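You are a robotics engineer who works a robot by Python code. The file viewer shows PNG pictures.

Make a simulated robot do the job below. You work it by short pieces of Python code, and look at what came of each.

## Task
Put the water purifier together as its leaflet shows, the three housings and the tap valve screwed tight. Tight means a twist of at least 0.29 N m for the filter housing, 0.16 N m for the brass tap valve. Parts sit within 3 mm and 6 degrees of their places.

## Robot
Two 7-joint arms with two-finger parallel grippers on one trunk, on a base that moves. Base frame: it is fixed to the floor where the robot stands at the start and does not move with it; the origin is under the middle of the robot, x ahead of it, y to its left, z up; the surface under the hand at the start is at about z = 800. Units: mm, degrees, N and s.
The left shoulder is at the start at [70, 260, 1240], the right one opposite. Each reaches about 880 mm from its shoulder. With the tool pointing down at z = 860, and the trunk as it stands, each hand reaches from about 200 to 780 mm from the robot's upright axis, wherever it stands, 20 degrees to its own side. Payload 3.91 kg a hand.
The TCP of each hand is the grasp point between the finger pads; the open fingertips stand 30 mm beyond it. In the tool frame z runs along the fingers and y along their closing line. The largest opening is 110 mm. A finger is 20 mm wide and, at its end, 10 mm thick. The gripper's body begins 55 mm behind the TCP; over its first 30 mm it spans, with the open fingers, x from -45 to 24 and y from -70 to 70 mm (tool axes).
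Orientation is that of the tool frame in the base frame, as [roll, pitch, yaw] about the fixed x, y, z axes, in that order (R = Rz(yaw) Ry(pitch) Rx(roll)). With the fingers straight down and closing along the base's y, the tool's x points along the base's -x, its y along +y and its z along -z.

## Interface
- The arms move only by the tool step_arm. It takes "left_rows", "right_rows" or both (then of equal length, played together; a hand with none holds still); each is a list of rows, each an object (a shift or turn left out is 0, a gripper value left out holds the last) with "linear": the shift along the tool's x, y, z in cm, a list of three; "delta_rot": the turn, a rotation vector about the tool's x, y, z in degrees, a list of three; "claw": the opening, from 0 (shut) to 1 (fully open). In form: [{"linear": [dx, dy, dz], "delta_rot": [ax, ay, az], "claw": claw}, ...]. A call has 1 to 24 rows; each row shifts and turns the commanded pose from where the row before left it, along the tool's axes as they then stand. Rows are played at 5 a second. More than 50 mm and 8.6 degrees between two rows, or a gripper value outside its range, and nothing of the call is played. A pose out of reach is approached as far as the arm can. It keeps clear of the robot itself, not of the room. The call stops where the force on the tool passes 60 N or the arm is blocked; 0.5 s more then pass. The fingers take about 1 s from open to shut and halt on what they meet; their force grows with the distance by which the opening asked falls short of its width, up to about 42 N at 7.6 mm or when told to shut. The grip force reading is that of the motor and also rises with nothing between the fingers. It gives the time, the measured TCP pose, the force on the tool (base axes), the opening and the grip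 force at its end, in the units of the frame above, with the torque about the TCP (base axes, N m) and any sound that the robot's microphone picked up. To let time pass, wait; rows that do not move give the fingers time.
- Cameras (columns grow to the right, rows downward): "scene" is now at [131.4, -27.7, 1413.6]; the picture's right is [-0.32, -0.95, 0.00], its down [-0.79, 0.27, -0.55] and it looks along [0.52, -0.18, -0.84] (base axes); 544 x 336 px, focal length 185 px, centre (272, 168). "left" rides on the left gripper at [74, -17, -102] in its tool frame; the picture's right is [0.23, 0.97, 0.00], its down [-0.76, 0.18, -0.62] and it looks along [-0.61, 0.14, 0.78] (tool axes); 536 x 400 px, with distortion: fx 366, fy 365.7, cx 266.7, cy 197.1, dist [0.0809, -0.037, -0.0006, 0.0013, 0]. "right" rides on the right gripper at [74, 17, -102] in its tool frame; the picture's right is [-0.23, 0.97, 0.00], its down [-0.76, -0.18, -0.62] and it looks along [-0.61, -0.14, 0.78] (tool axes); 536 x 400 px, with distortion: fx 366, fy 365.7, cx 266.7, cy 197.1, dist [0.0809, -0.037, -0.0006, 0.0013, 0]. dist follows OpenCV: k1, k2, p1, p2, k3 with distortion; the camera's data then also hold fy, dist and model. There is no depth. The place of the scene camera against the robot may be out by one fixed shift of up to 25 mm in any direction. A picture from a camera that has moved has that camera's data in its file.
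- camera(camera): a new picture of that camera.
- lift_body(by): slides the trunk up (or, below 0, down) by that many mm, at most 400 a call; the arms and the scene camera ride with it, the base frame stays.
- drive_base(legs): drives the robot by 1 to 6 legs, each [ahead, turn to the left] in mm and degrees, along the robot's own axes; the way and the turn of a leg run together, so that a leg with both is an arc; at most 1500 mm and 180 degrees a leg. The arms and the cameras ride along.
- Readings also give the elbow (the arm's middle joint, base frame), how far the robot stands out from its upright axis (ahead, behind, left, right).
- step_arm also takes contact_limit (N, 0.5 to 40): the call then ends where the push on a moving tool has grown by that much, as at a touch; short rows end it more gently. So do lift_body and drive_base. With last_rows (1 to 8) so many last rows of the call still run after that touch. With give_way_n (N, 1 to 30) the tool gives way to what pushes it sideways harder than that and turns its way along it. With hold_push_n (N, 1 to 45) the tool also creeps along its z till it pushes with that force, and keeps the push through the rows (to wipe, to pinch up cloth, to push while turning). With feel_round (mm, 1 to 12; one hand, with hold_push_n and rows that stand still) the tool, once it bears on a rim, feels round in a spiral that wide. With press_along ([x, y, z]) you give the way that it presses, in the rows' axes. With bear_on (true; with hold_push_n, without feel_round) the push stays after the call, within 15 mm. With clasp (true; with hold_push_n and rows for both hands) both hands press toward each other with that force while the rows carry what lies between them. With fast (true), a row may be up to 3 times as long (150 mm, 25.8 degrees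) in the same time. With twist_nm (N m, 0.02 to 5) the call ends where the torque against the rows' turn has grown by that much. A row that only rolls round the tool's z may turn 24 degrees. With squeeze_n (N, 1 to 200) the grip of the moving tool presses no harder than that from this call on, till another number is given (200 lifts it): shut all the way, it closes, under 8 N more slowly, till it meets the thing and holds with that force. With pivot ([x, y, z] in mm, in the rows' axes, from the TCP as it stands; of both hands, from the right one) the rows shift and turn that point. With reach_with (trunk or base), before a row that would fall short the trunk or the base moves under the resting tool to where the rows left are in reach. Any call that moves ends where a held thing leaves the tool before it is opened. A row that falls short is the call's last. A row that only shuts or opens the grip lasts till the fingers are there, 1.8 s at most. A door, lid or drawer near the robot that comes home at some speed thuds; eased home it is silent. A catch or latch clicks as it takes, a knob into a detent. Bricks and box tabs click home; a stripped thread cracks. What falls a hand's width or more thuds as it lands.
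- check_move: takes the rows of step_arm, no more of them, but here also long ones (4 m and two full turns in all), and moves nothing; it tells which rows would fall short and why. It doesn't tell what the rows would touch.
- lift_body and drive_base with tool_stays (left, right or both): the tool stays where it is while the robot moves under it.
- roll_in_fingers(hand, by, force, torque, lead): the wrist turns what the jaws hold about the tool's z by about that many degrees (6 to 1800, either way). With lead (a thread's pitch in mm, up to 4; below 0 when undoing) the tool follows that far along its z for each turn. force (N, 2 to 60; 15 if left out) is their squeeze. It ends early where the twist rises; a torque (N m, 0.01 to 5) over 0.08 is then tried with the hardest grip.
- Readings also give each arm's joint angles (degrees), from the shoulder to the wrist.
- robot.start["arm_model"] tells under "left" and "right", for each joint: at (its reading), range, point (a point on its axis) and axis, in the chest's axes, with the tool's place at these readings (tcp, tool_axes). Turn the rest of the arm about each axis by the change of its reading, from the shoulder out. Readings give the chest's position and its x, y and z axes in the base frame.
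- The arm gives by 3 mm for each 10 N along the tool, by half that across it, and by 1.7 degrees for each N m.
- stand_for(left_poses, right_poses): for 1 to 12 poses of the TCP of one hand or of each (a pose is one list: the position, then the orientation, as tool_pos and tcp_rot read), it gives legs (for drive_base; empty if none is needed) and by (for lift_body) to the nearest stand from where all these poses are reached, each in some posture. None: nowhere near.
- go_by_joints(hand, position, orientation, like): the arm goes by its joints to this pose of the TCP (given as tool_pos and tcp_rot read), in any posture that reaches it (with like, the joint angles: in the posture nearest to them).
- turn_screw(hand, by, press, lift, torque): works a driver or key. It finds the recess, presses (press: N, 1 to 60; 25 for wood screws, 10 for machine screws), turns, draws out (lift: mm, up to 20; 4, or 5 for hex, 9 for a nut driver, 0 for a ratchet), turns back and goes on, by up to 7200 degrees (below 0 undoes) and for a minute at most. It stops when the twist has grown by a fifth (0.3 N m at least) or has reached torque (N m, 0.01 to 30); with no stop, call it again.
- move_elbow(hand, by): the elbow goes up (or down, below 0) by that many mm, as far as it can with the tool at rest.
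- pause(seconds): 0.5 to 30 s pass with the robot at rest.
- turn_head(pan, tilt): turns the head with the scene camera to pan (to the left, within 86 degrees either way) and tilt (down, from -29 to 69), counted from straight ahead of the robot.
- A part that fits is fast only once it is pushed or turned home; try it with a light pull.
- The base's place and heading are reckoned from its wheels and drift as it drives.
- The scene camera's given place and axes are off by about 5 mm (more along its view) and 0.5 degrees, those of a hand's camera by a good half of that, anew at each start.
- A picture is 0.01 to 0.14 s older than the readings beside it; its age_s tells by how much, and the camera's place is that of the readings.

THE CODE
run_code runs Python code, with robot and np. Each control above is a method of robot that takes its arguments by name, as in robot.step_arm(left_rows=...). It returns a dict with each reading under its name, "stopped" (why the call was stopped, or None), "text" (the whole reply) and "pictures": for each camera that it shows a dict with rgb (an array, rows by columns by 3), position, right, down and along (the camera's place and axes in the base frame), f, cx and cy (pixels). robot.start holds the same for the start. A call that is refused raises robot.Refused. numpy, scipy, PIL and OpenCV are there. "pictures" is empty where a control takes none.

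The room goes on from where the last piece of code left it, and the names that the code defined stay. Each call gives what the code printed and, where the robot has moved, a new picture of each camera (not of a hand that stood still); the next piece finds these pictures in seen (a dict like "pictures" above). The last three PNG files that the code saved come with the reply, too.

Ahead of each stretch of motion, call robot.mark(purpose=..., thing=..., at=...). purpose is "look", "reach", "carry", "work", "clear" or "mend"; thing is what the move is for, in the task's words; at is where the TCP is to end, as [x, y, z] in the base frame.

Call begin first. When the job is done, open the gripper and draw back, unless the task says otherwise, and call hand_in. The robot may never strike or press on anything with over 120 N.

Request:
begin()

```text
The code runs in /workdir/runs/start0.
time_s: 0.0
left_tool_pos: [533.0, 233.0, 1074.8]
left_tcp_rot: [180.0, 0.0, 180.0]
left_wrist_force: [0.9, 0.0, 0.8]
left_moment: [0.01, -0.06, 0.01]
left_opening: 110.3
left_gripper_force: 0.1
left_joint angles: [110.8, 30.3, -104.1, 99.9, -83.6, 17.1, 158.4]
left_elbow: [390.9, 424.5, 1356.0]
right_tool_pos: [520.0, -312.7, 1065.4]
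right_tcp_rot: [180.0, 0.0, -179.9]
right_wrist_force: [-0.3, 0.5, -0.1]
right_moment: [-0.01, 0.01, 0.01]
right_opening: 109.9
right_gripper_force: 0.0
right_joint angles: [112.1, 40.8, -107.5, 103.0, -83.6, 15.5, 150.5]
right_elbow: [356.6, -484.5, 1347.1]
trunk travel left (down, up): [-750.0, 190.0]
robot x, y, heading: [0.9, 2.3, -0.3]
stands out: [583.0, 284.0, 497.0, 562.0]
chest position: [-0.7, 1.0, 1240.5]
chest axes: [[1.0, 0.0, -0.0002], [0.0, 1.0, 0.0], [0.0002, 0.0, 1.0]]
head pan, tilt: [-18.8, 56.9]
at 0 s; pictures: scene, right, left
```

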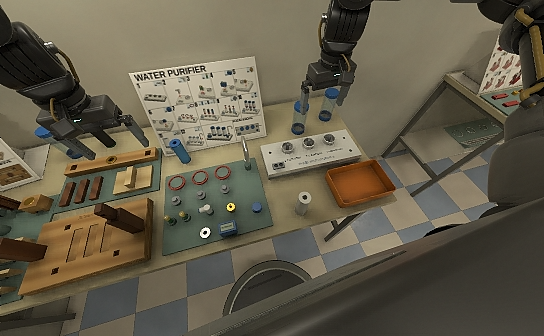

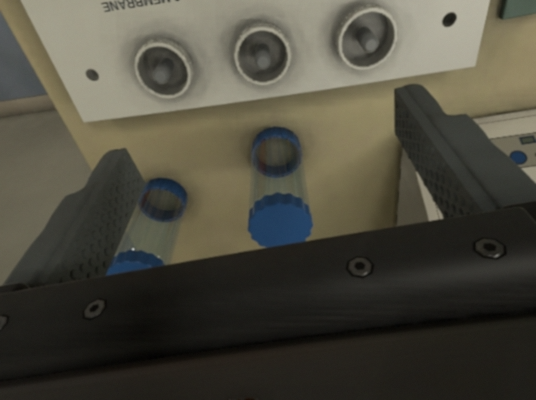

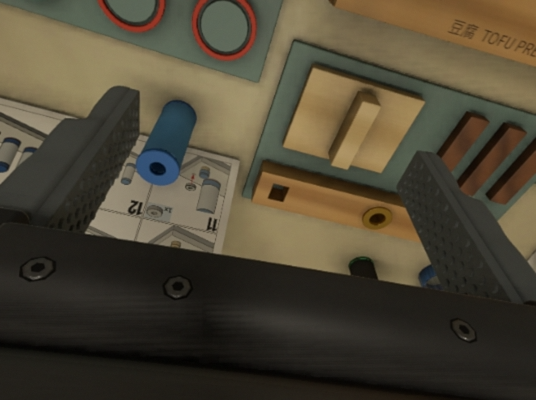

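```python
from PIL import Image
import cv2, json
s=robot.start
print(s.keys())
for k,v in s['pictures'].items():
    print(k,{a:b for a,b in v.items() if a!='rgb'}, v['rgb'].shape)
print(json.dumps(s['arm_model']) )
def up(img,box=None,k=4,name='a.png'):
    im=Image.fromarray(img)
    if box: im=im.crop(box)
    im=im.resize((int(im.width*k),int(im.height*k)),Image.LANCZOS)
    im.save(name)
up(s['pictures']['scene']['rgb'],(110,40,290,170),7,'a.png')
up(s['pictures']['scene']['rgb'],(140,80,410,270),5,'b.png')
```

```text
dict_keys(['stopped', 'text', 'time_s', 'left_tool_pos', 'left_tcp_rot', 'left_wrist_force', 'left_moment', 'left_opening', 'left_gripper_force', 'left_joint angles', 'left_elbow', 'right_tool_pos', 'right_tcp_rot', 'right_wrist_force', 'right_moment', 'right_opening', 'right_gripper_force', 'right_joint angles', 'right_elbow', 'trunk travel left (down, up)', 'robot x, y, heading', 'stands out', 'chest position', 'chest axes', 'head pan, tilt', 'pictures', 'arm_model'])
scene {'position': array([ 131.4,  -27.7, 1413.6]), 'right': array([-0.3224, -0.9466,  0.    ]), 'down': array([-0.7933,  0.2702, -0.5456]), 'along': array([ 0.5165, -0.1759, -0.838 ]), 'f': 185.1, 'cx': 272.0, 'cy': 168.0, 'age_s': 0.02} (336, 544, 3)
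right {'position': array([ 446.9, -295.8, 1167.6]), 'right': array([ 2.283e-01,  9.736e-01, -7.000e-04]), 'down': array([ 0.7613, -0.1781,  0.6235]), 'along': array([ 0.6069, -0.1428, -0.7818]), 'f': 366.0, 'cx': 266.7, 'cy': 197.1, 'fy': 365.7, 'dist': array([ 0.0809, -0.037 , -0.0006,  0.0013,  0.    ]), 'model': 'radial', 'age_s': 0.024} (400, 536, 3)
left {'position': array([ 458.1,  215.7, 1178.4]), 'right': array([-2.269e-01,  9.739e-01, -7.000e-04]), 'down': array([0.7621, 0.178 , 0.6224]), 'along': array([ 0.6064,  0.1407, -0.7827]), 'f': 366.0, 'cx': 266.7, 'cy': 197.1, 'fy': 365.7, 'dist': array([ 0.0809, -0.037 , -0.0006,  0.0013,  0.    ]), 'model': 'radial', 'age_s': 0.026} (400, 536, 3)
{"left": {"at": [110.84, 30.26, -104.11, 99.9, -83.65, 17.14, 158.36], "range": [[-66.0, 170.0], [-23.0, 147.0], [-147.0, 147.0], [2.0, 144.0], [-84.0, 84.0], [-115.0, 115.0], [-172.0, 172.0]], "point": [[69.8, 187.8, 0.1], [69.8, 260.2, 0.1], [161.4, 317.4, 35.0], [392.0, 424.9, 114.8], [511.6, 224.2, 99.3], [532.8, 232.6, 25.2], [532.7, 232.6, -29.8]], "axis": [[0.0, -1.0, 0.0], [-0.356, 0.0, 0.9345], [-0.8072, -0.5039, -0.3075], [0.2305, 0.2105, -0.95], [-0.8886, -0.3524, -0.2937], [-0.3687, 0.9296, 0.0001], [0.0011, 0.0004, 1.0]], "slides": [false, false, false, false, false, false, false], "tcp": [532.6, 232.6, -164.8], "tool_axes": [[-1.0, 0.0001, 0.0011], [0.0001, 1.0, -0.0004], [-0.0011, -0.0004, -1.0]]}, "right": {"at": [112.11, 40.83, -107.46, 102.97, -83.65, 15.54, 150.5], "range": [[-66.0, 170.0], [-23.0, 147.0], [-147.0, 147.0], [2.0, 144.0], [-84.0, 84.0], [-115.0, 115.0], [-172.0, 172.0]], "point": [[69.8, -187.7, 0.1], [69.8, -260.1, 0.1], [149.3, -334.3, 32.4], [356.4, -485.1, 106.6], [502.1, -302.6, 90.3], [520.2, -312.8, 15.6], [520.2, -312.8, -39.4]], "axis":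 [[0.0, -1.0, 0.0], [0.3765, 0.0, -0.9264], [0.7009, -0.6539, 0.2849], [-0.1775, 0.227, 0.9576], [0.8381, -0.4752, 0.268], [0.4931, 0.87, 0.0007], [0.0004, 0.0005, -1.0]], "slides": [false, false, false, false, false, false, false], "tcp": [520.3, -312.7, -174.4], "tool_axes": [[-1.0, 0.0007, -0.0004], [0.0007, 1.0, 0.0005], [0.0004, 0.0005, -1.0]]}}
at 0 s; pictures: a.png, b.png
```

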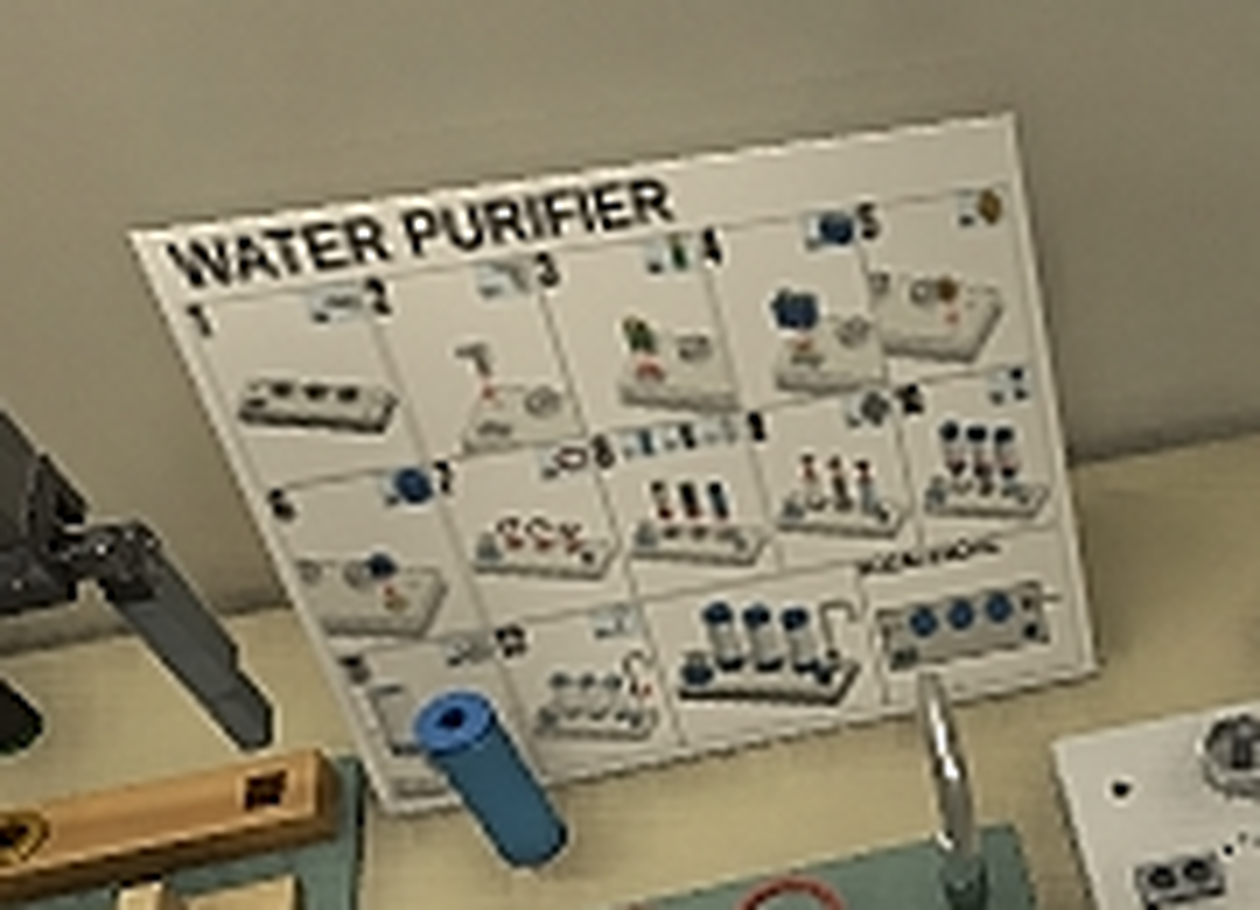

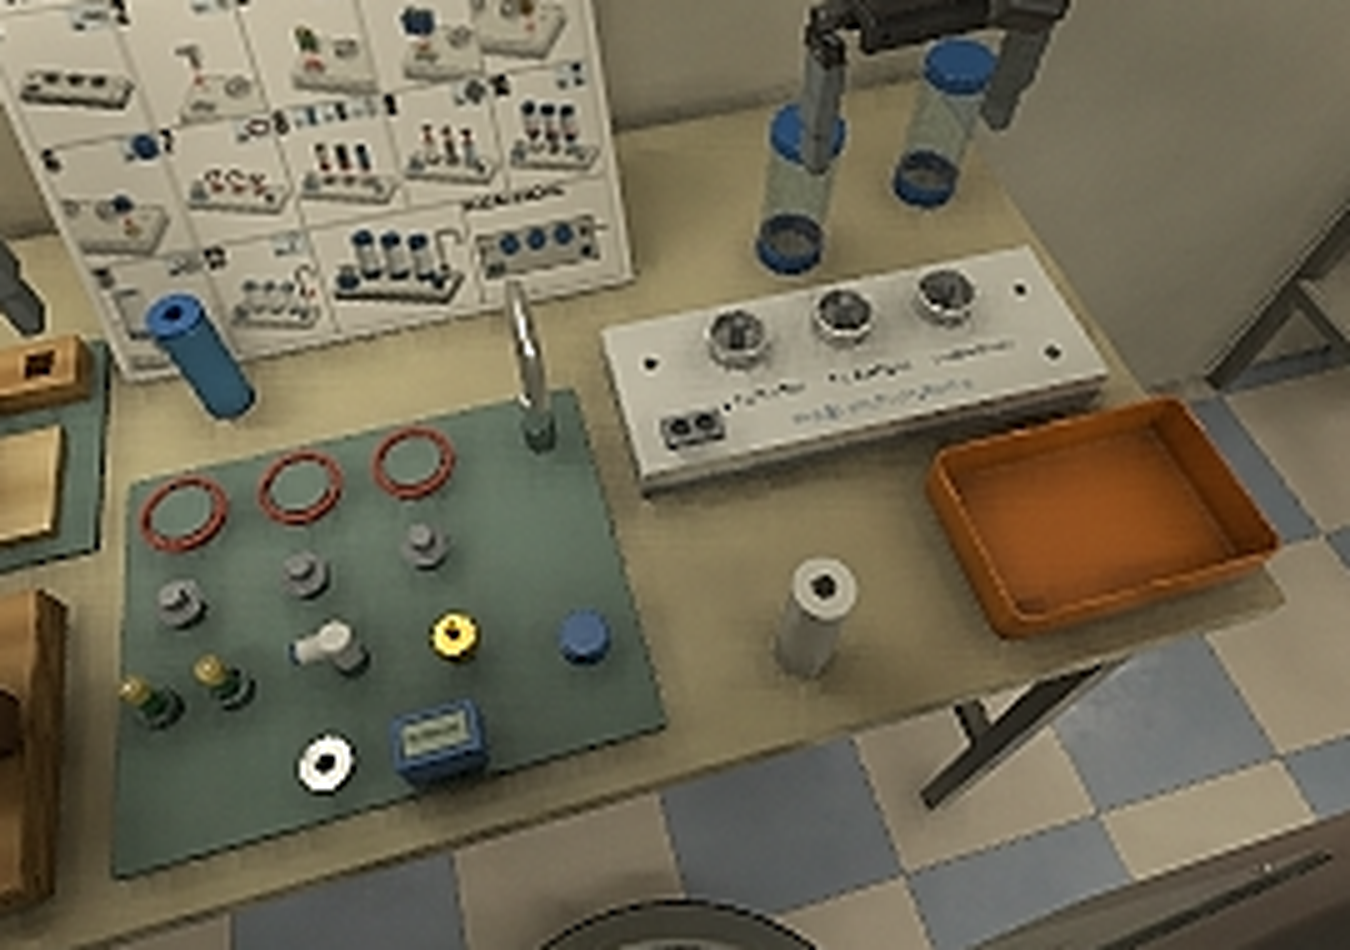

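```python
from scipy.spatial.transform import Rotation as Rot
np.set_printoptions(precision=1,suppress=True,linewidth=160)
def Kd(c):
    K=np.array([[c['f'],0,c['cx']],[0,c.get('fy',c['f']),c['cy']],[0,0,1.]])
    return K,np.array(c.get('dist',np.zeros(5)),float)
def camR(c):
    M=np.array([c['right'],c['down'],c['along']],float).T
    U,_,Vt=np.linalg.svd(M); return U@Vt
def ray(c,u,v):
    K,d=Kd(c)
    p=cv2.undistortPoints(np.array([[[u,v]]],float),K,d)[0,0]
    r=camR(c)@np.array([p[0],p[1],1.]); return np.array(c['position'],float),r/np.linalg.norm(r)
def onz(c,u,v,z):
    o,r=ray(c,u,v); return o+r*(z-o[2])/r[2]
def proj(c,P):
    K,d=Kd(c); P=np.atleast_2d(np.array(P,float))
    Q=(P-np.array(c['position']))@camR(c)
    return cv2.projectPoints(Q,np.zeros(3),np.zeros(3),K,d)[0][:,0,:]
def tri(*obs):
    A=np.zeros((3,3));b=np.zeros(3);rs=[]
    for c,u,v in obs:
        o,r=ray(c,u,v); M=np.eye(3)-np.outer(r,r); A+=M;b+=M@o;rs.append((o,M))
    p=np.linalg.solve(A,b)
    return p,[round(float(np.linalg.norm(M@(p-o))),1) for o,M in rs]
S0=s['pictures']['scene'];L0=s['pictures']['left'];R0=s['pictures']['right']
def b2(u,v): return 140+u/5-0.5,80+v/5-0.5
for n,(u,v),z in [('leaf bl',(125,383),800),('leaf br',(634,280),800),('blue cart',(232,400),800),('ring1',(184,513),805),('ring2',(300,487),805),('ring3',(413,462),805),('spout',(540,440),803),('cap1',(183,605),810),('cap2',(306,577),810),('cap3',(426,548),810),('probe1',(162,710),803),('probe2',(235,690),803),('elbow',(350,660),803),('valve',(454,636),815),('knob',(585,636),815),('washer',(326,763),810),('meter',(440,735),830),('white',(805,655),800),('hous1',(790,248),800),('hous2',(924,184),800),('base fl',(645,497),800),('base tl',(603,330),830),('base tfl',(641,478),830),('base tr',(1030,247),830),('base tfr',(1107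,372),830),('neck1',(738,333),845),('neck2',(843,311),845),('neck3',(946,291),845),('tray',(1100,520),810),('table fr',(1283,597),800),('table front',(400,860),800)]:
    print(n,onz(S0,*b2(u,v),z))
up(S0['rgb'],(0,80,180,230),6,'a.png')
up(R0['rgb'][::-1,::-1],(0,100,536,400),2.4,'b.png')
up(L0['rgb'][::-1,::-1],(0,80,536,400),2.4,'c.png')
```

```text
leaf bl [708.1 244.7 800. ]
leaf br [ 681.7 -188.2  800. ]
blue cart [661.9 162.5 800. ]
ring1 [562.3 203.5 805. ]
ring2 [557.2 118.7 805. ]
ring3 [551.7  33.2 805. ]
spout [541.1 -65.2 803. ]
cap1 [483.2 206.3 810. ]
cap2 [477.1 122.3 810. ]
cap3 [472.3  37.2 810. ]
probe1 [414.4 226.2 803. ]
probe2 [412.7 179.3 803. ]
elbow [408.8 103.2 803. ]
valve [397.5  31.3 815. ]
knob [368.8 -52.9 815. ]
washer [342.4 126.2 810. ]
meter [329.7  51.5 830. ]
white [ 312.7 -193.1  800. ]
hous1 [ 673.3 -335.7  800. ]
hous2 [ 710.4 -492.   800. ]
base fl [ 467.  -127.9  800. ]
base tl [ 610.6 -139.5  830. ]
base tfl [ 466.7 -125.2  830. ]
base tr [ 580.4 -519.3  830. ]
base tfr [ 440.7 -504.8  830. ]
neck1 [ 560.7 -237.3  845. ]
neck2 [ 554.8 -325.9  845. ]
neck3 [ 547.3 -415.1  845. ]
tray [ 334.7 -438.   810. ]
table fr [ 242.3 -533.2  800. ]
table front [272.9  93.7 800. ]
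at 0 s; pictures: a.png, b.png, c.png
```

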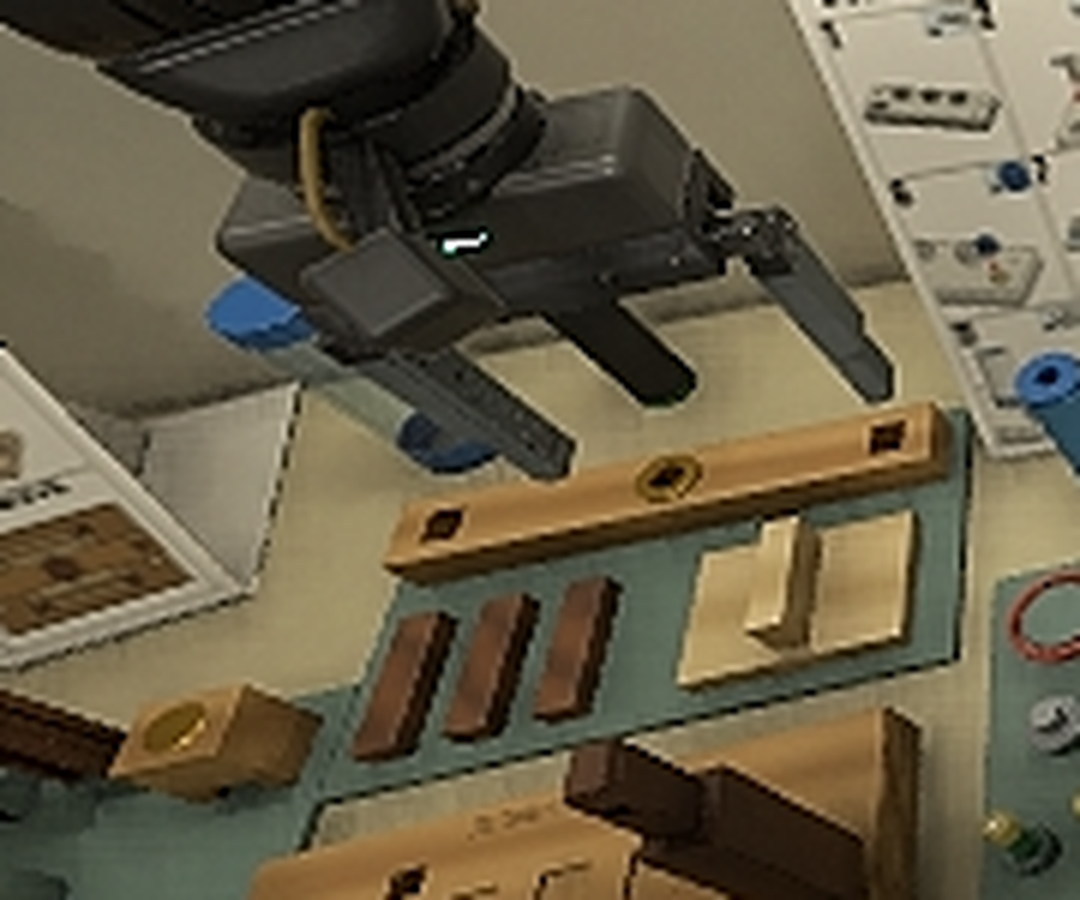

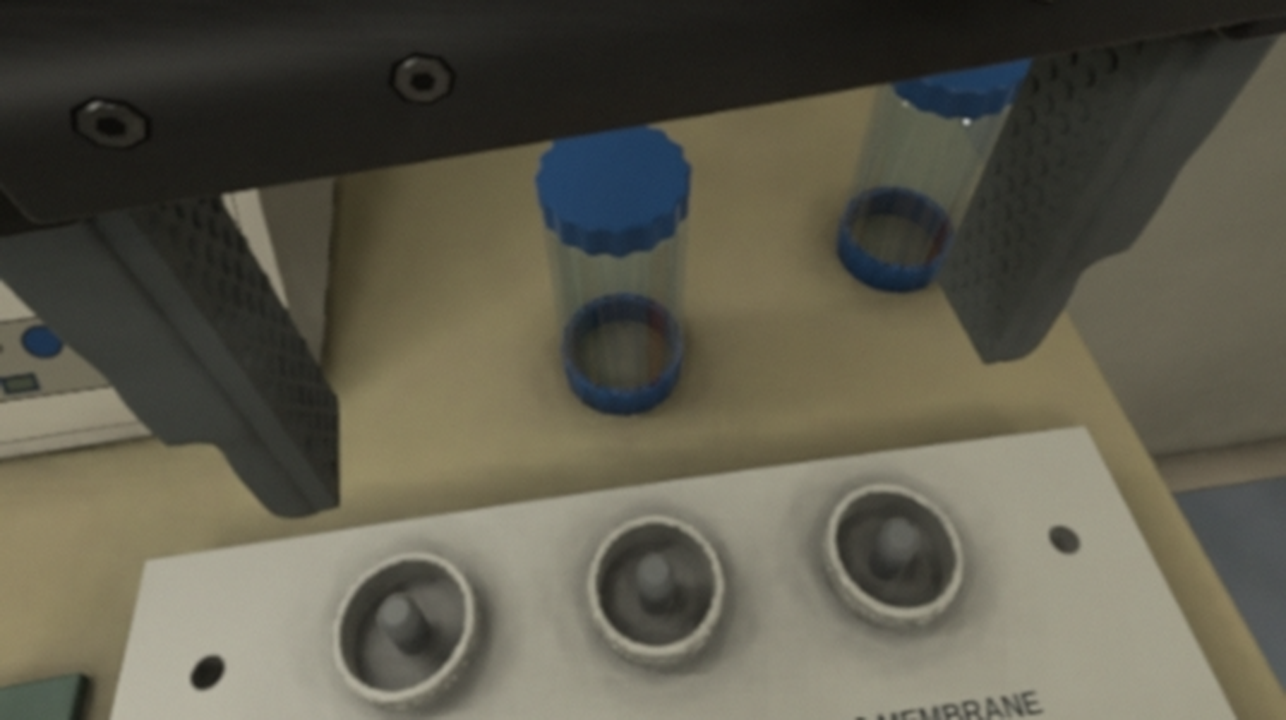

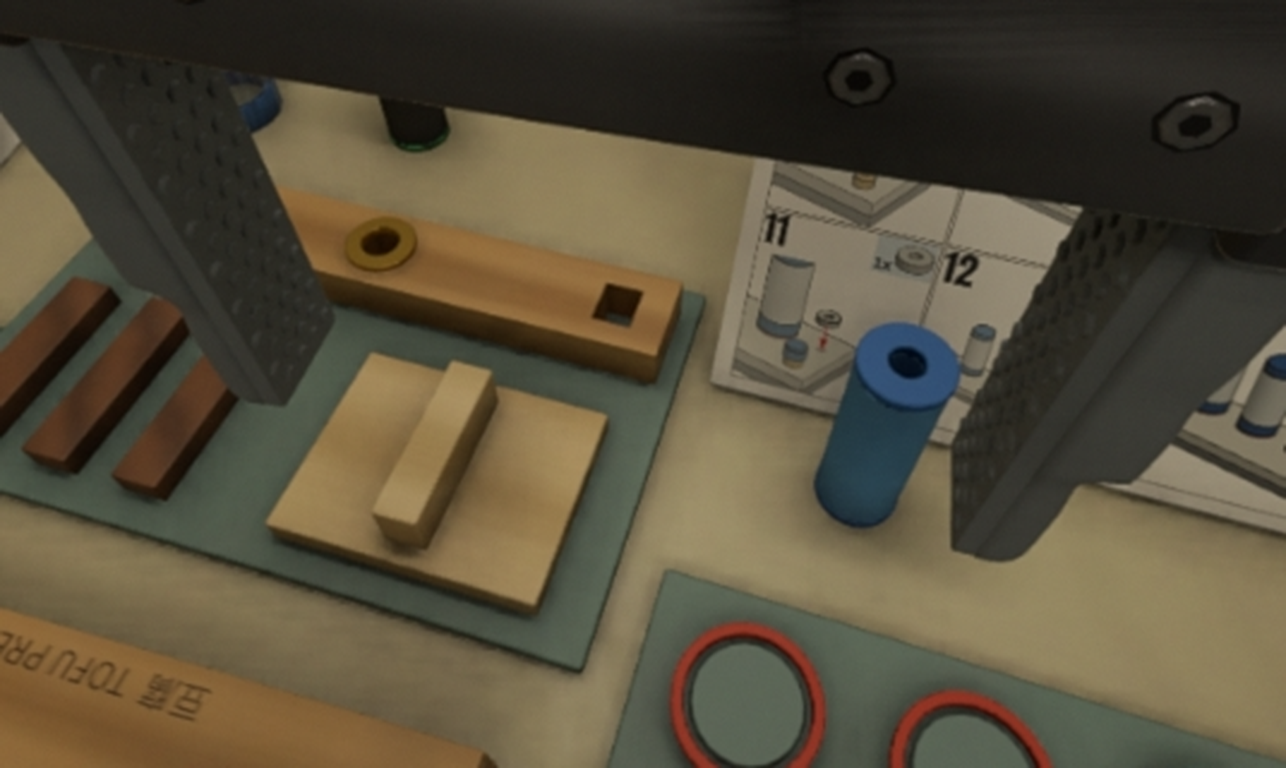

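```python
bl=np.array([708.1,244.7,800]);br=np.array([681.7,-188.2,800]);ex=(br-bl)/np.linalg.norm(br-bl)
def a2(u,v): return 110+u/7-0.5,40+v/7-0.5
for (u,v),p in [((128,232),bl),((1013,115),br)]:
    o,r=ray(S0,*a2(u,v)); t=((p-o)@ex)/(r@ex); print(o+t*r)
print(onz(S0,660/6-.5,80+375/6-.5,800),onz(S0,450/6-.5,80+440/6-.5,800))
def RR(rpy): return Rot.from_euler('xyz',rpy,degrees=True)
def down(yaw=0,pitch=0,roll=0):
    # tool down, closing along base y at yaw 0; pitch>0 tips fingers forward (away from camera side); yaw about base z
    return Rot.from_euler('z',yaw,degrees=True)*Rot.from_euler('y',-pitch,degrees=True)*Rot.from_euler('x',roll,degrees=True)*RR([180,0,180])
ST=dict(s)
def upd(r):
    for k,v in r.items():
        if k not in('pictures',): ST[k]=v
    return r
def pose(h): return np.array(ST[h+'_tool_pos'],float),RR(ST[h+'_tcp_rot'])
def mkrows(p0,R0_,wps,vmax=45,wmax=8.0,c0=None):
    rows=[];p=np.array(p0,float);R=R0_
    for w in wps:
        q=np.array(w['p'],float) if w.get('p') is not None else p.copy(); Q=w.get('R') if w.get('R') is not None else R
        rv=(R.inv()*Q).as_rotvec(degrees=True)
        n=w.get('n') or max(1,int(np.ceil(max(np.linalg.norm(q-p)/w.get('v',vmax),np.linalg.norm(rv)/w.get('w',wmax))-1e-9)))
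        pa,Ra=p,R
        for i in range(1,n+1):
            pi=pa+(q-pa)*i/n; Ri=Ra*Rot.from_rotvec(rv*i/n,degrees=True)
            row={'linear':[float(x) for x in R.inv().apply(pi-p)/10],'delta_rot':[float(x) for x in (R.inv()*Ri).as_rotvec(degrees=True)]}
            if w.get('c') is not None: row['claw']=float(np.clip(w['c']/110,0,1))
            rows.append(row);p,R=pi,Ri
    return rows
def show(r,h):
    print('t',r.get('time_s'),'stop:',r.get('stopped'),'|',h,'pos',r.get(h+'_tool_pos'),'rot',r.get(h+'_tcp_rot'),'F',r.get(h+'_wrist_force'),'M',r.get(h+'_moment'),'open',r.get(h+'_opening'),'gf',r.get(h+'_gripper_force'),'J',r.get(h+'_joint angles'))
def chk(h,wps,**k):
    p,R=pose(h); rows=mkrows(p,R,[dict(w,n=1) for w in wps])
    r=robot.check_move(**{h+'_rows':rows}); print(r['text']); return r
print(down().as_euler('xyz',degrees=True),down(0,40).as_matrix())
r=chk('left',[dict(p=[560,110,1040],R=down(-15,45))]);print(r)
r=chk('left',[dict(p=[409,103,850],R=down(0,0))])
r=chk('left',[dict(p=[560,-170,900],R=down(0,0))])
r=chk('right',[dict(p=[410,226,850],R=down(0,0))])
r=chk('right',[dict(p=[560,203,850],R=down(0,0))])
```

```text
[ 863.6  235.2 1067. ]
[ 833.4 -197.4 1066.9]
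[865.5 469.7 800. ] [847.2 600.3 800. ]
[180.   0. 180.] [[-0.8  0.   0.6]
 [ 0.   1.   0. ]
 [-0.6  0.  -0.8]]
every row is in reach
{'stopped': None, 'text': 'every row is in reach', 'every row is in reach': '', 'pictures': {}}
left hand would fall short: row 1 (row 1: joint 5, 7 at its end (1 is at the shoulder); short by 175.0 mm and 0.0 degrees; another posture of the arm reaches the last pose; with reach_with the robot looks for a place from which the rows are in reach)
left hand would fall short: row 1 (row 1: joint 2 at its end (1 is at the shoulder); short by 76.0 mm and 0.0 degrees; no clear posture reaches the last pose from here; it does with the tool turned by [-11.0, -11.0, 0.0] degrees about the base axes; with reach_with the robot looks for a place from which the rows are in reach)
right hand would fall short: row 1 (row 1: joint 5, 7 at its end (1 is at the shoulder); short by 437.0 mm and 0.0 degrees; no clear posture reaches the last pose from here; it does with the tool turned by [30.0, 0.0, 0.0] degrees about the base axes; with reach_with the robot looks for a place from which the rows are in reach)
right hand would fall short: row 1 (row 1: joint 2 at its end (1 is at the shoulder); short by 115.0 mm and 0.0 degrees; no clear posture reaches the last pose from here; it does with the tool turned by [21.0, -21.0, 0.0] degrees about the base axes; with reach_with the robot looks for a place from which the rows are in reach)
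at 0 s; pictures: scene
```

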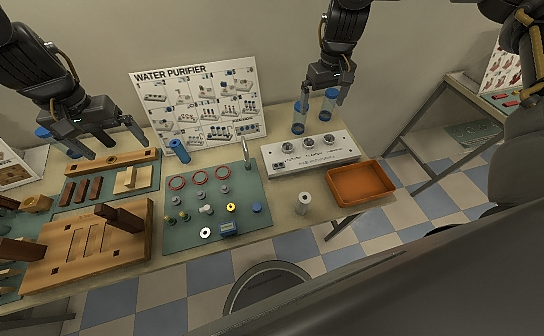

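```python
from scipy.optimize import least_squares
AM=s['arm_model']
def fk(h,q,full=False):
    m=AM[h]; R=np.eye(3);t=np.zeros(3);pts=[]
    for i in range(7):
        a=np.array(m['axis'][i]);a/=np.linalg.norm(a);p=np.array(m['point'][i])
        pts.append(R@p+t)
        Ri=cv2.Rodrigues(a*np.radians(q[i]-m['at'][i]))[0]
        t=t+R@(p-Ri@p);R=R@Ri
    P=R@np.array(m['tcp'])+t; Q=R@np.array(m['tool_axes']).T
    return (P,Q,pts) if full else (P,Q)
def ik(h,P,Q,q0=None,marg=2,tries=1,reg=0.002):
    m=AM[h];lo=np.array(m['range'])[:,0]+marg;hi=np.array(m['range'])[:,1]-marg
    best=None
    for k in range(tries):
        qs=np.clip(np.array(q0 if q0 is not None else m['at'],float),lo+.1,hi-.1) if k==0 else lo+(hi-lo)*np.random.rand(7)
        def f(q):
            p,R=fk(h,q); return np.r_[p-P,200*cv2.Rodrigues(R@Q.T)[0][:,0],reg*(q-qs)]
        r=least_squares(f,qs,bounds=(lo,hi),max_nfev=60)
        e=np.linalg.norm(r.fun[:6])
        if best is None or e<best[0]: best=(e,r.x)
        if e<1: break
    return best
import time
t=time.time()
C=np.array([0,0,1240.])
for P in [(409,103,850),(410,226,830),(560,203,830),(560,-170,880),(480,-170,880),(555,-326,950),(400,30,830),(330,50,830)]:
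    for h in ['left','right']:
        out=[]
        for yaw in [-90,-45,0,45,90]:
            e,q=ik(h,np.array(P)-C,down(yaw).as_matrix(),tries=2)
            out.append(round(e))
        print(P,h,out,q)
print(time.time()-t)
```

```text
(409, 103, 850) left [0, 0, 0, 118, 113] [ 98.7 -21.  145.  113.1  64.   -9.2 -87.4]
(409, 103, 850) right [18, 18, 28, 0, 0] [  77.7  -16.1 -100.5   77.9  -80.6  -10.    94.2]
(410, 226, 830) left [0, 0, 0, 83, 36] [   0.7   -0.1   -5.7  120.9    0.  -113.    95.7]
(410, 226, 830) right [64, 76, 54, 54, 54] [ 64.8 -21.  -86.7  63.3 -76.6 -26.1  77.6]
(560, 203, 830) left [0, 0, 0, 33, 7] [  26.3   -3.    -6.    88.    -0.  -113.    96.7]
(560, 203, 830) right [80, 67, 67, 67, 67] [ 66.1 -21.  -74.1  38.6 -68.7 -31.1  45.9]
(560, -170, 880) left [46, 46, 46, 52, 77] [ 40.1 -21.  -34.6  62.1 -40.  -87.5 170. ]
(560, -170, 880) right [34, 0, 0, 0, 0] [  91.3   18.  -113.7   84.5  -66.9    3.4   66.9]
(480, -170, 880) left [27, 27, 27, 45, 27] [  77.6  -21.   -91.    56.1  -80.2  -11.8 -104.4]
(480, -170, 880) right [55, 93, 0, 0, 0] [  92.9   22.1 -115.6  105.5  -65.6   -3.7   82. ]
(555, -326, 950) left [131, 131, 131, 143, 168] [ 41.5 -21.  -53.7  71.2 -23.1 -74.5 170. ]
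(555, -326, 950) right [114, 21, 0, 0, 0] [ 100.3   38.2 -114.2   91.7  -72.     7.6   53. ]
(400, 30, 830) left [0, 0, 36, 111, 30] [   8.8   -6.1  -34.4  109.3    0.  -113.   124.9]
(400, 30, 830) right [23, 0, 36, 0, 0] [  76.6   -5.3 -103.1   92.8  -78.8  -13.9   98.2]
(330, 50, 830) left [0, 0, 63, 36, 36] [  -0.4    0.3  -38.9  122.2    0.  -113.   128.9]
(330, 50, 830) right [30, 30, 0, 0, 0] [  79.2  -12.  -110.   102.3  -74.8  -14.   114.3]
13.814835548400879
at 0 s; pictures: none, as the robot has not moved
```

```python
def rodb(a,th):
    K=np.array([[0,-a[2],a[1]],[a[2],0,-a[0]],[-a[1],a[0],0]])
    return np.eye(3)+np.sin(th)[:,None,None]*K+(1-np.cos(th))[:,None,None]*(K@K)
def fkb(h,q):
    m=AM[h];N=len(q);R=np.tile(np.eye(3),(N,1,1));t=np.zeros((N,3));A=[];Pp=[]
    for i in range(7):
        a=np.array(m['axis'][i]);a/=np.linalg.norm(a);p=np.array(m['point'][i])
        A.append(R@a);Pp.append(R@p+t)
        Ri=rodb(a,np.radians(q[:,i]-m['at'][i]))
        t=t+np.einsum('nij,nj->ni',R,p-Ri@p);R=R@Ri
    return R@np.array(m['tcp'])+t,R@np.array(m['tool_axes']).T,np.stack(A,1),np.stack(Pp,1)
def ikb(h,P,Q,q0,marg=3,it=80,free7=False):
    m=AM[h];lo=np.array(m['range'])[:,0]+marg;hi=np.array(m['range'])[:,1]-marg
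    if free7: lo[6]=-720;hi[6]=720
    N=len(P);q=np.clip(np.broadcast_to(np.array(q0,float),(N,7)).copy(),lo,hi)
    for k in range(it):
        p,R,A,Pp=fkb(h,q)
        e=np.c_[P-p,200*Rot.from_matrix(Q@R.transpose(0,2,1)).as_rotvec()]
        J=np.concatenate([np.cross(A,p[:,None]-Pp),200*A],2).transpose(0,2,1)
        W=np.ones((N,7))
        for _ in range(3):
            Jw=J*W[:,None,:]
            dq=np.degrees(np.einsum('nij,ni->nj',Jw,np.linalg.solve(Jw@Jw.transpose(0,2,1)+300*np.eye(6),e[...,None])[...,0]))
            W=W*~(((q<=lo+1e-6)&(dq<0))|((q>=hi-1e-6)&(dq>0)))
        dq*=np.minimum(1,12/np.maximum(np.abs(dq).max(1),1e-9))[:,None]
        q=np.clip(q+dq,lo,hi)
    return np.linalg.norm(e,axis=1),q
xs=np.arange(150,801,50);ys=np.arange(-300,801,50)
for dz in [-290,-410,-510,-590]:
    P=np.array([[x,y,dz] for x in xs for y in ys],float)
    e,q=ikb('left',P,np.tile(down(0).as_matrix(),(len(P),1,1)),AM['left']['at'],free7=True)
    print('dz',dz,' y:',ys[0],'..',ys[-1])
    for i,x in enumerate(xs):
        print(x,' '.join(('%4d'%q[i*len(ys)+j,6] if e[i*len(ys)+j]<1.5 else '   .') for j in range(len(ys))))
```

```text
dz -290  y: -300 .. 800
150    .    .    .    .    .    .    .    .    .    .    .    .    .    .    .    .    .  110   98   87   76   65   53
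200    .    .    .    .    .    .    .    .    .    .    .    .    .    .    .    .    .  115  103   91   80   69   56
250    .    .    .    .    .  233  237    .    .    .    .    .    .    .    .    .    .    .  106   94   82   71    .
300    .    .    .    .  217  221  224  225  220    .    .    .    .    .    .  146    .    .    .    .    .    .   59
350    .    .    .    .  207  210  211  211  210  206  200  188  179  168  156  143  130  118  106   95   84   74   64
400    .    .    .    .  197  199  200  199  197  193  188  180  171  161  150  139  127  116  105   94   83   73   63
450    .    .    .    .  186  188  189  188  186  182  177  171  163  154  144  134  124  114  103   92   81   69    .
500    .    .    .    .  175  177  178  177  175  172  167  161  155  147  138  129  120  110  100   89   77    .    .
550    .    .    .    .    .  166  167  167  165  162  158  153  146  139  132  123  115  105   95   83    .    .    .
600    .    .    .    .    .  154  154  155  154  152  148  143  138  131  124  116  108   98   87    .    .    .    .
650    .    .    .    .    .    .  155  141  141  140  137  133  128  122  115  107   98    .    .    .    .    .    .
700    .    .    .    .    .    .    .    .    .  133  124  120  115  113    .    .    .    .    .    .    .    .    .
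750    .    .    .    .    .    .    .    .    .    .    .    .    .    .    .    .    .    .    .    .    .    .    .
800    .    .    .    .    .    .    .    .    .    .    .    .    .    .    .    .    .    .    .    .    .    .    .
dz -410  y: -300 .. 800
150    .    .    .    .    .    .    .    .    .    .    .    .    .    .    .  121  109   99   89   80   71   61   55
200    .    .    .    .    .    .  237  240  241    .    .    .    .    .    .  129  116  105   95   86   77   69   64
250    .    .    .    .    .  221  224  225  225  221    .    .    .  162  147  133  120  109   99   90   82   74   70
300    .    .    .    .  206  211  212  212  210  206  199  188  175  161  147  134  122  112  102   93   85   78   73
350    .    .    .    .  198  200  201  200  198  193  187  178  167  156  144  133  123  113  104   95   87   79   73
400    .    .    .    .  188  190  191  190  187  183  177  169  161  151  141  131  122  113  104   95   87   80   80
450    .    .    .    .  179  180  181  180  177  173  168  162  154  146  137  129  120  111  103   95   86   80    .
500    .    .    .    .  164  170  171  170  168  165  160  154  148  141  133  125  117  109  101   92   84    .    .
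550    .    .    .    .    .  160  161  161  159  156  152  147  141  135  128  121  113  105   97   90    .    .    .
600    .    .    .    .    .    .  149  150  149  147  143  139  134  128  122  115  107  100  101    .    .    .    .
650    .    .    .    .    .    .    .  143  136  136  133  130  125  120  113  107  109    .    .    .    .    .    .
700    .    .    .    .    .    .    .    .    .    .    .    .    .    .    .    .    .    .    .    .    .    .    .
750    .    .    .    .    .    .    .    .    .    .    .    .    .    .    .    .    .    .    .    .    .    .    .
800    .    .    .    .    .    .    .    .    .    .    .    .    .    .    .    .    .    .    .    .    .    .    .
dz -510  y: -300 .. 800
150    .    .    .    .    .    .  228  231  232  230  220  194  157  131  117  108  102   97   93   89   87   88   94
200    .    .    .    .    .  214  217  217  216  210  199  182  160  140  126  116  109  102   97   93   90   90   95
250    .    .    .    .  198  205  206  205  202  196  187  173  158  144  131  121  113  106  100   95   92   90   92
300    .    .    .    .  193  196  196  195  192  186  178  167  156  144  133  124  116  109  102   97   93   90   90
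350    .    .    .    .  186  187  187  186  182  177  170  162  152  143  134  125  117  110  104   98   93   90   99
400    .    .    .    .  177  179  178  177  174  169  164  157  149  141  132  125  117  110  104   98   93   90    .
450    .    .    .    .  160  170  170  169  166  162  157  151  145  138  130  123  116  110  103   97   92    .    .
500    .    .    .    .    .  160  161  161  158  155  151  146  140  134  127  121  114  108  101   95    .    .    .
550    .    .    .    .    .    .  151  152  150  148  144  140  135  129  123  117  111  104  100    .    .    .    .
600    .    .    .    .    .    .    .  140  141  139  136  133  128  123  118  112  107    .    .    .    .    .    .
650    .    .    .    .    .    .    .    .    .    .  133  126  123  123    .    .    .    .    .    .    .    .    .
700    .    .    .    .    .    .    .    .    .    .    .    .    .    .    .    .    .    .    .    .    .    .    .
750    .    .    .    .    .    .    .    .    .    .    .    .    .    .    .    .    .    .    .    .    .    .    .
800    .    .    .    .    .    .    .    .    .    .    .    .    .    .    .    .    .    .    .    .    .    .    .
dz -590  y: -300 .. 800
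150    .    .   86  159  191  204  205  203  198  188  171  148  130  118  111  106  103  101  100  100  103  108  116
200    .    .    .  155  188  197  196  194  189  180  167  152  138  127  118  112  108  104  102  101  101  104  110
250    .    .    .  146  183  189  188  186  181  174  164  153  141  131  123  116  111  107  103  101  100  101    .
300    .    .    .  129  178  182  181  179  174  168  161  152  142  134  126  119  113  108  105  101  100  100    .
350    .    .    .   86  169  174  174  172  168  163  157  149  142  134  127  120  115  109  105  101   99  119    .
400    .    .    .    .  148  167  167  165  162  158  152  146  140  133  127  120  115  110  105  101   99    .    .
450    .    .    .    .   99  159  159  158  156  152  148  143  137  131  125  119  114  109  104  100    .    .    .
500    .    .    .    .    .   98  151  151  149  147  143  138  133  128  123  117  112  106  105    .    .    .    .
550    .    .    .    .    .    .    .  141  141  140  137  133  129  124  119  114  109    .    .    .    .    .    .
600    .    .    .    .    .    .    .    .    .  143  130  126  122  120  126    .    .    .    .    .    .    .    .
650    .    .    .    .    .    .    .    .    .    .    .    .    .    .    .    .    .    .    .    .    .    .    .
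700    .    .    .    .    .    .    .    .    .    .    .    .    .    .    .    .    .    .    .    .    .    .    .
750    .    .    .    .    .    .    .    .    .    .    .    .    .    .    .    .    .    .    .    .    .    .    .
800    .    .    .    .    .    .    .    .    .    .    .    .    .    .    .    .    .    .    .    .    .    .    .
at 0 s; pictures: none, as the robot has not moved
```

```python
import pickle,os
CAMT={'left':np.array([74,-17,-102.]),'right':np.array([74,17,-102.])}
PICS={}
def snap(name,cam):
    r=robot.camera(camera=cam); c=r['pictures'][cam]; 
    c=dict(c); 
    if cam!='scene': c['tool']=pose(cam)
    PICS[name]=c; return c
def mv(h,wps,p0=None,R0=None,quiet=False,**k):
    p,R=pose(h)
    if p0 is not None: p=np.array(p0,float)
    if R0 is not None: R=R0
    rows=mkrows(p,R,wps,k.pop('vmax',45),k.pop('wmax',8))
    r=None
    while rows:
        r=upd(robot.step_arm(**{h+'_rows':rows[:24]},**k)); rows=rows[24:]
        if r['stopped']: break
    if not quiet: show(r,h)
    return r
def chkrows(h,wps):
    p,R=pose(h); rows=mkrows(p,R,wps)
    if len(rows)>24: rows=mkrows(p,R,[dict(w,n=1) for w in wps])
    r=robot.check_move(**{h+'_rows':rows}); print(len(rows),r['text']); return r['text'].startswith('every')
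def lookpose(h,target,dist,R,px=(268,130)):
    c={'left':L0,'right':R0}[h]; Rt=RR(s[h+'_tcp_rot'])
    o,r=ray(c,*px); d=R.apply(Rt.inv().apply(r))
    return np.array(target)-d*dist-R.apply(CAMT[h])
tl=np.array([861.5,235.3,1067]);ey=(bl-tl)/np.linalg.norm(bl-tl)
def LP(a,b): return tl+ex*a+ey*b
RA=down(-14,32);PA=lookpose('left',LP(105,135),285,RA)
RB=down(-22,32);PB=lookpose('left',LP(315,135),285,RB)
print(PA,PB)
chkrows('left',[dict(p=PA,R=RA),dict(p=PB,R=RB)])
def rect(c,name,box=(0,0,434,308),k=3):
    a0,b0,a1,b1=box
    A,B=np.meshgrid(np.arange(a0,a1,1/k),np.arange(b0,b1,1/k))
    P=tl+A[...,None]*ex+B[...,None]*ey
    uv=proj(c,P.reshape(-1,3)).reshape(A.shape+(2,)).astype(np.float32)
    im=cv2.remap(c['rgb'],uv[...,0],uv[...,1],cv2.INTER_CUBIC)
    im=np.clip(im*1.35,0,255).astype(np.uint8)
    Image.fromarray(im).save(name)
if chkrows('left',[dict(p=PA,R=RA)]):
    robot.mark(purpose='look',thing='leaflet',at=PA.tolist())
    r=mv('left',[dict(p=PA,R=RA)])
    c=snap('leafA','left'); rect(c,'a.png',(-10,20,260,270),5)
```

```text
[ 661.   151.5 1046.6] [ 651.8  -40.6 1046.6]
10 every row is in reach
5 every row is in reach
t 1.6 stop: None | left pos [661.1, 149.8, 1048.9] rot [180.0, 31.7, 166.1] F [0.0, -0.3, 0.5] M [0.0, 0.01, 0.0] open 110.3 gf 0.1 J [106.5, 23.3, -110.5, 93.3, -57.5, -12.1, 145.6]
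at 2 s; pictures: scene, left, a.png
```

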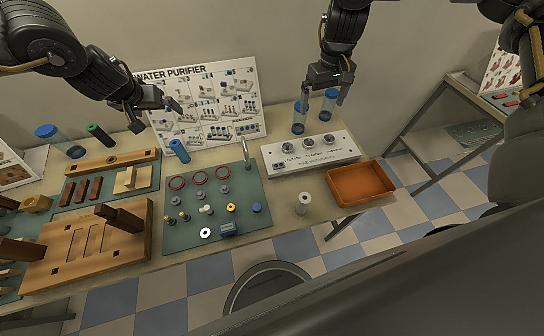

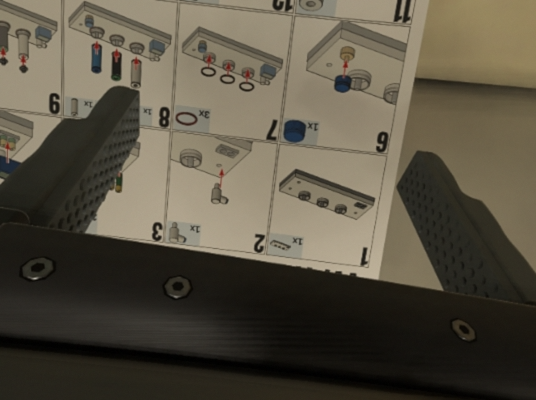

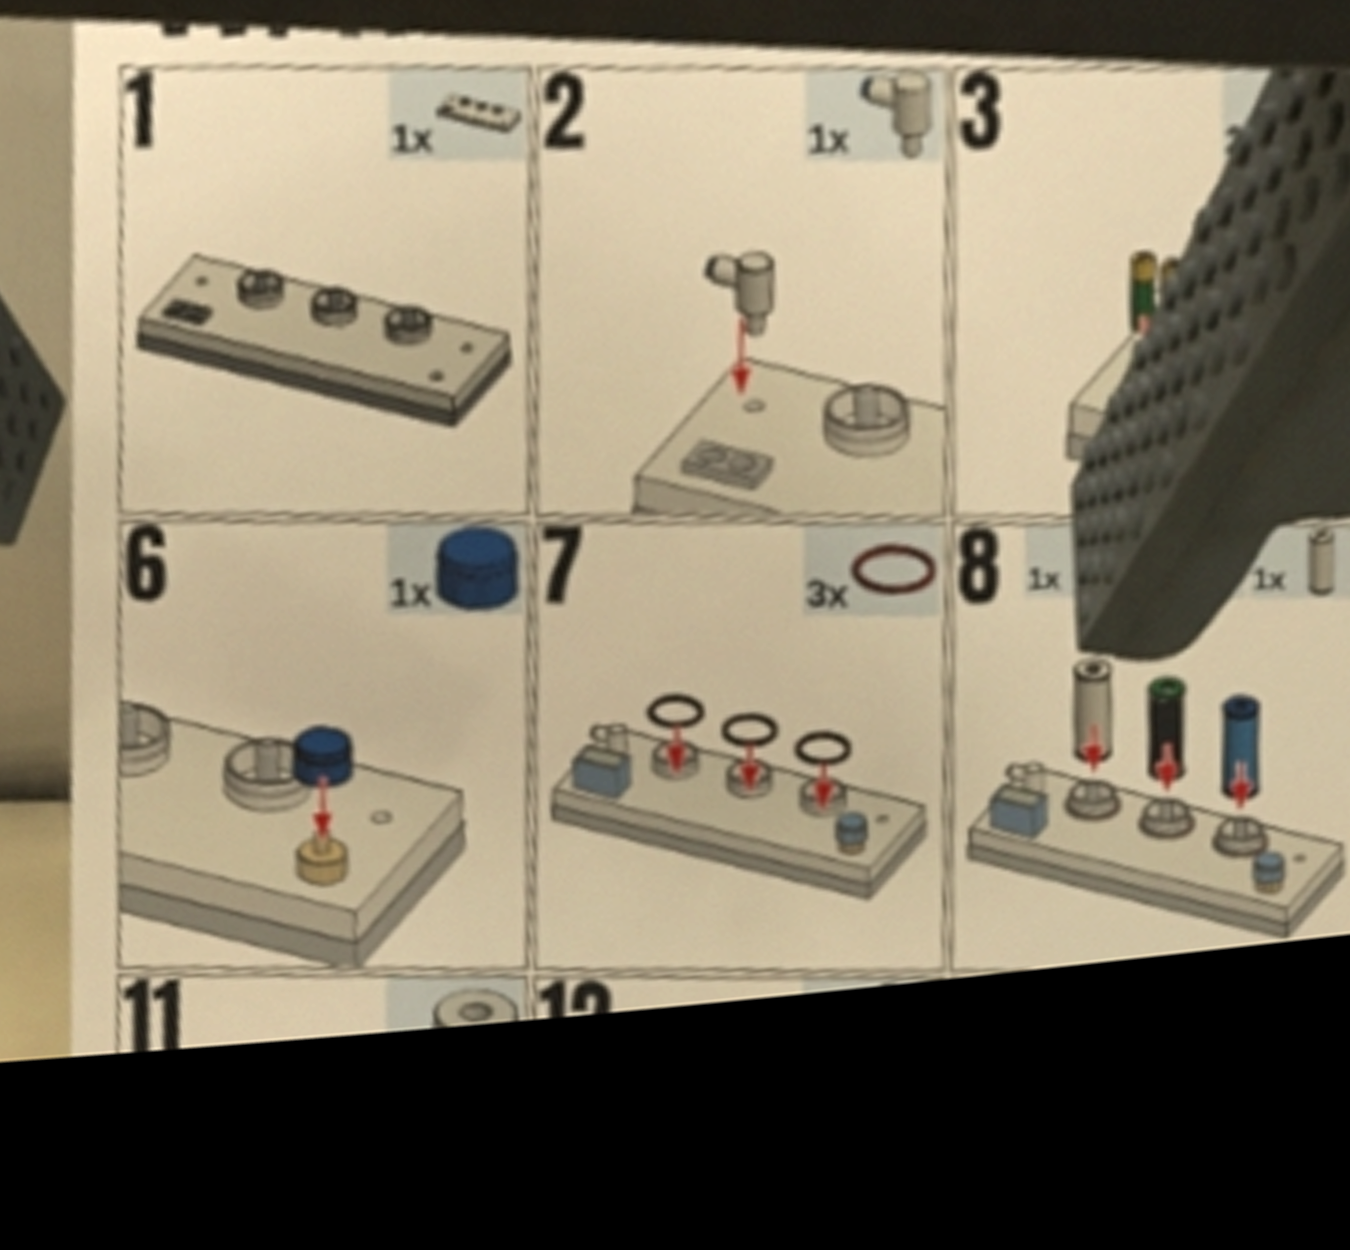

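```python
RB=down(-20,32);PB=lookpose('left',LP(303,152),330,RB);print(PB)
if chkrows('left',[dict(p=PB,R=RB)]):
    robot.mark(purpose='look',thing='leaflet',at=PB.tolist())
    r=mv('left',[dict(p=PB,R=RB)])
    c=snap('leafB','left'); rect(c,'a.png',(170,20,440,310),5)
```

```text
[ 605.1  -23.9 1054.6]
5 every row is in reach
t 3.7 stop: None | left pos [608.0, -20.4, 1053.8] rot [-179.9, 32.1, 160.1] F [0.4, 0.5, 0.4] M [0.03, -0.02, 0.01] open 110.3 gf 0.0 J [106.9, 3.1, -106.6, 91.4, -62.2, -13.5, 158.6]
at 4 s; pictures: scene, left, a.png
```

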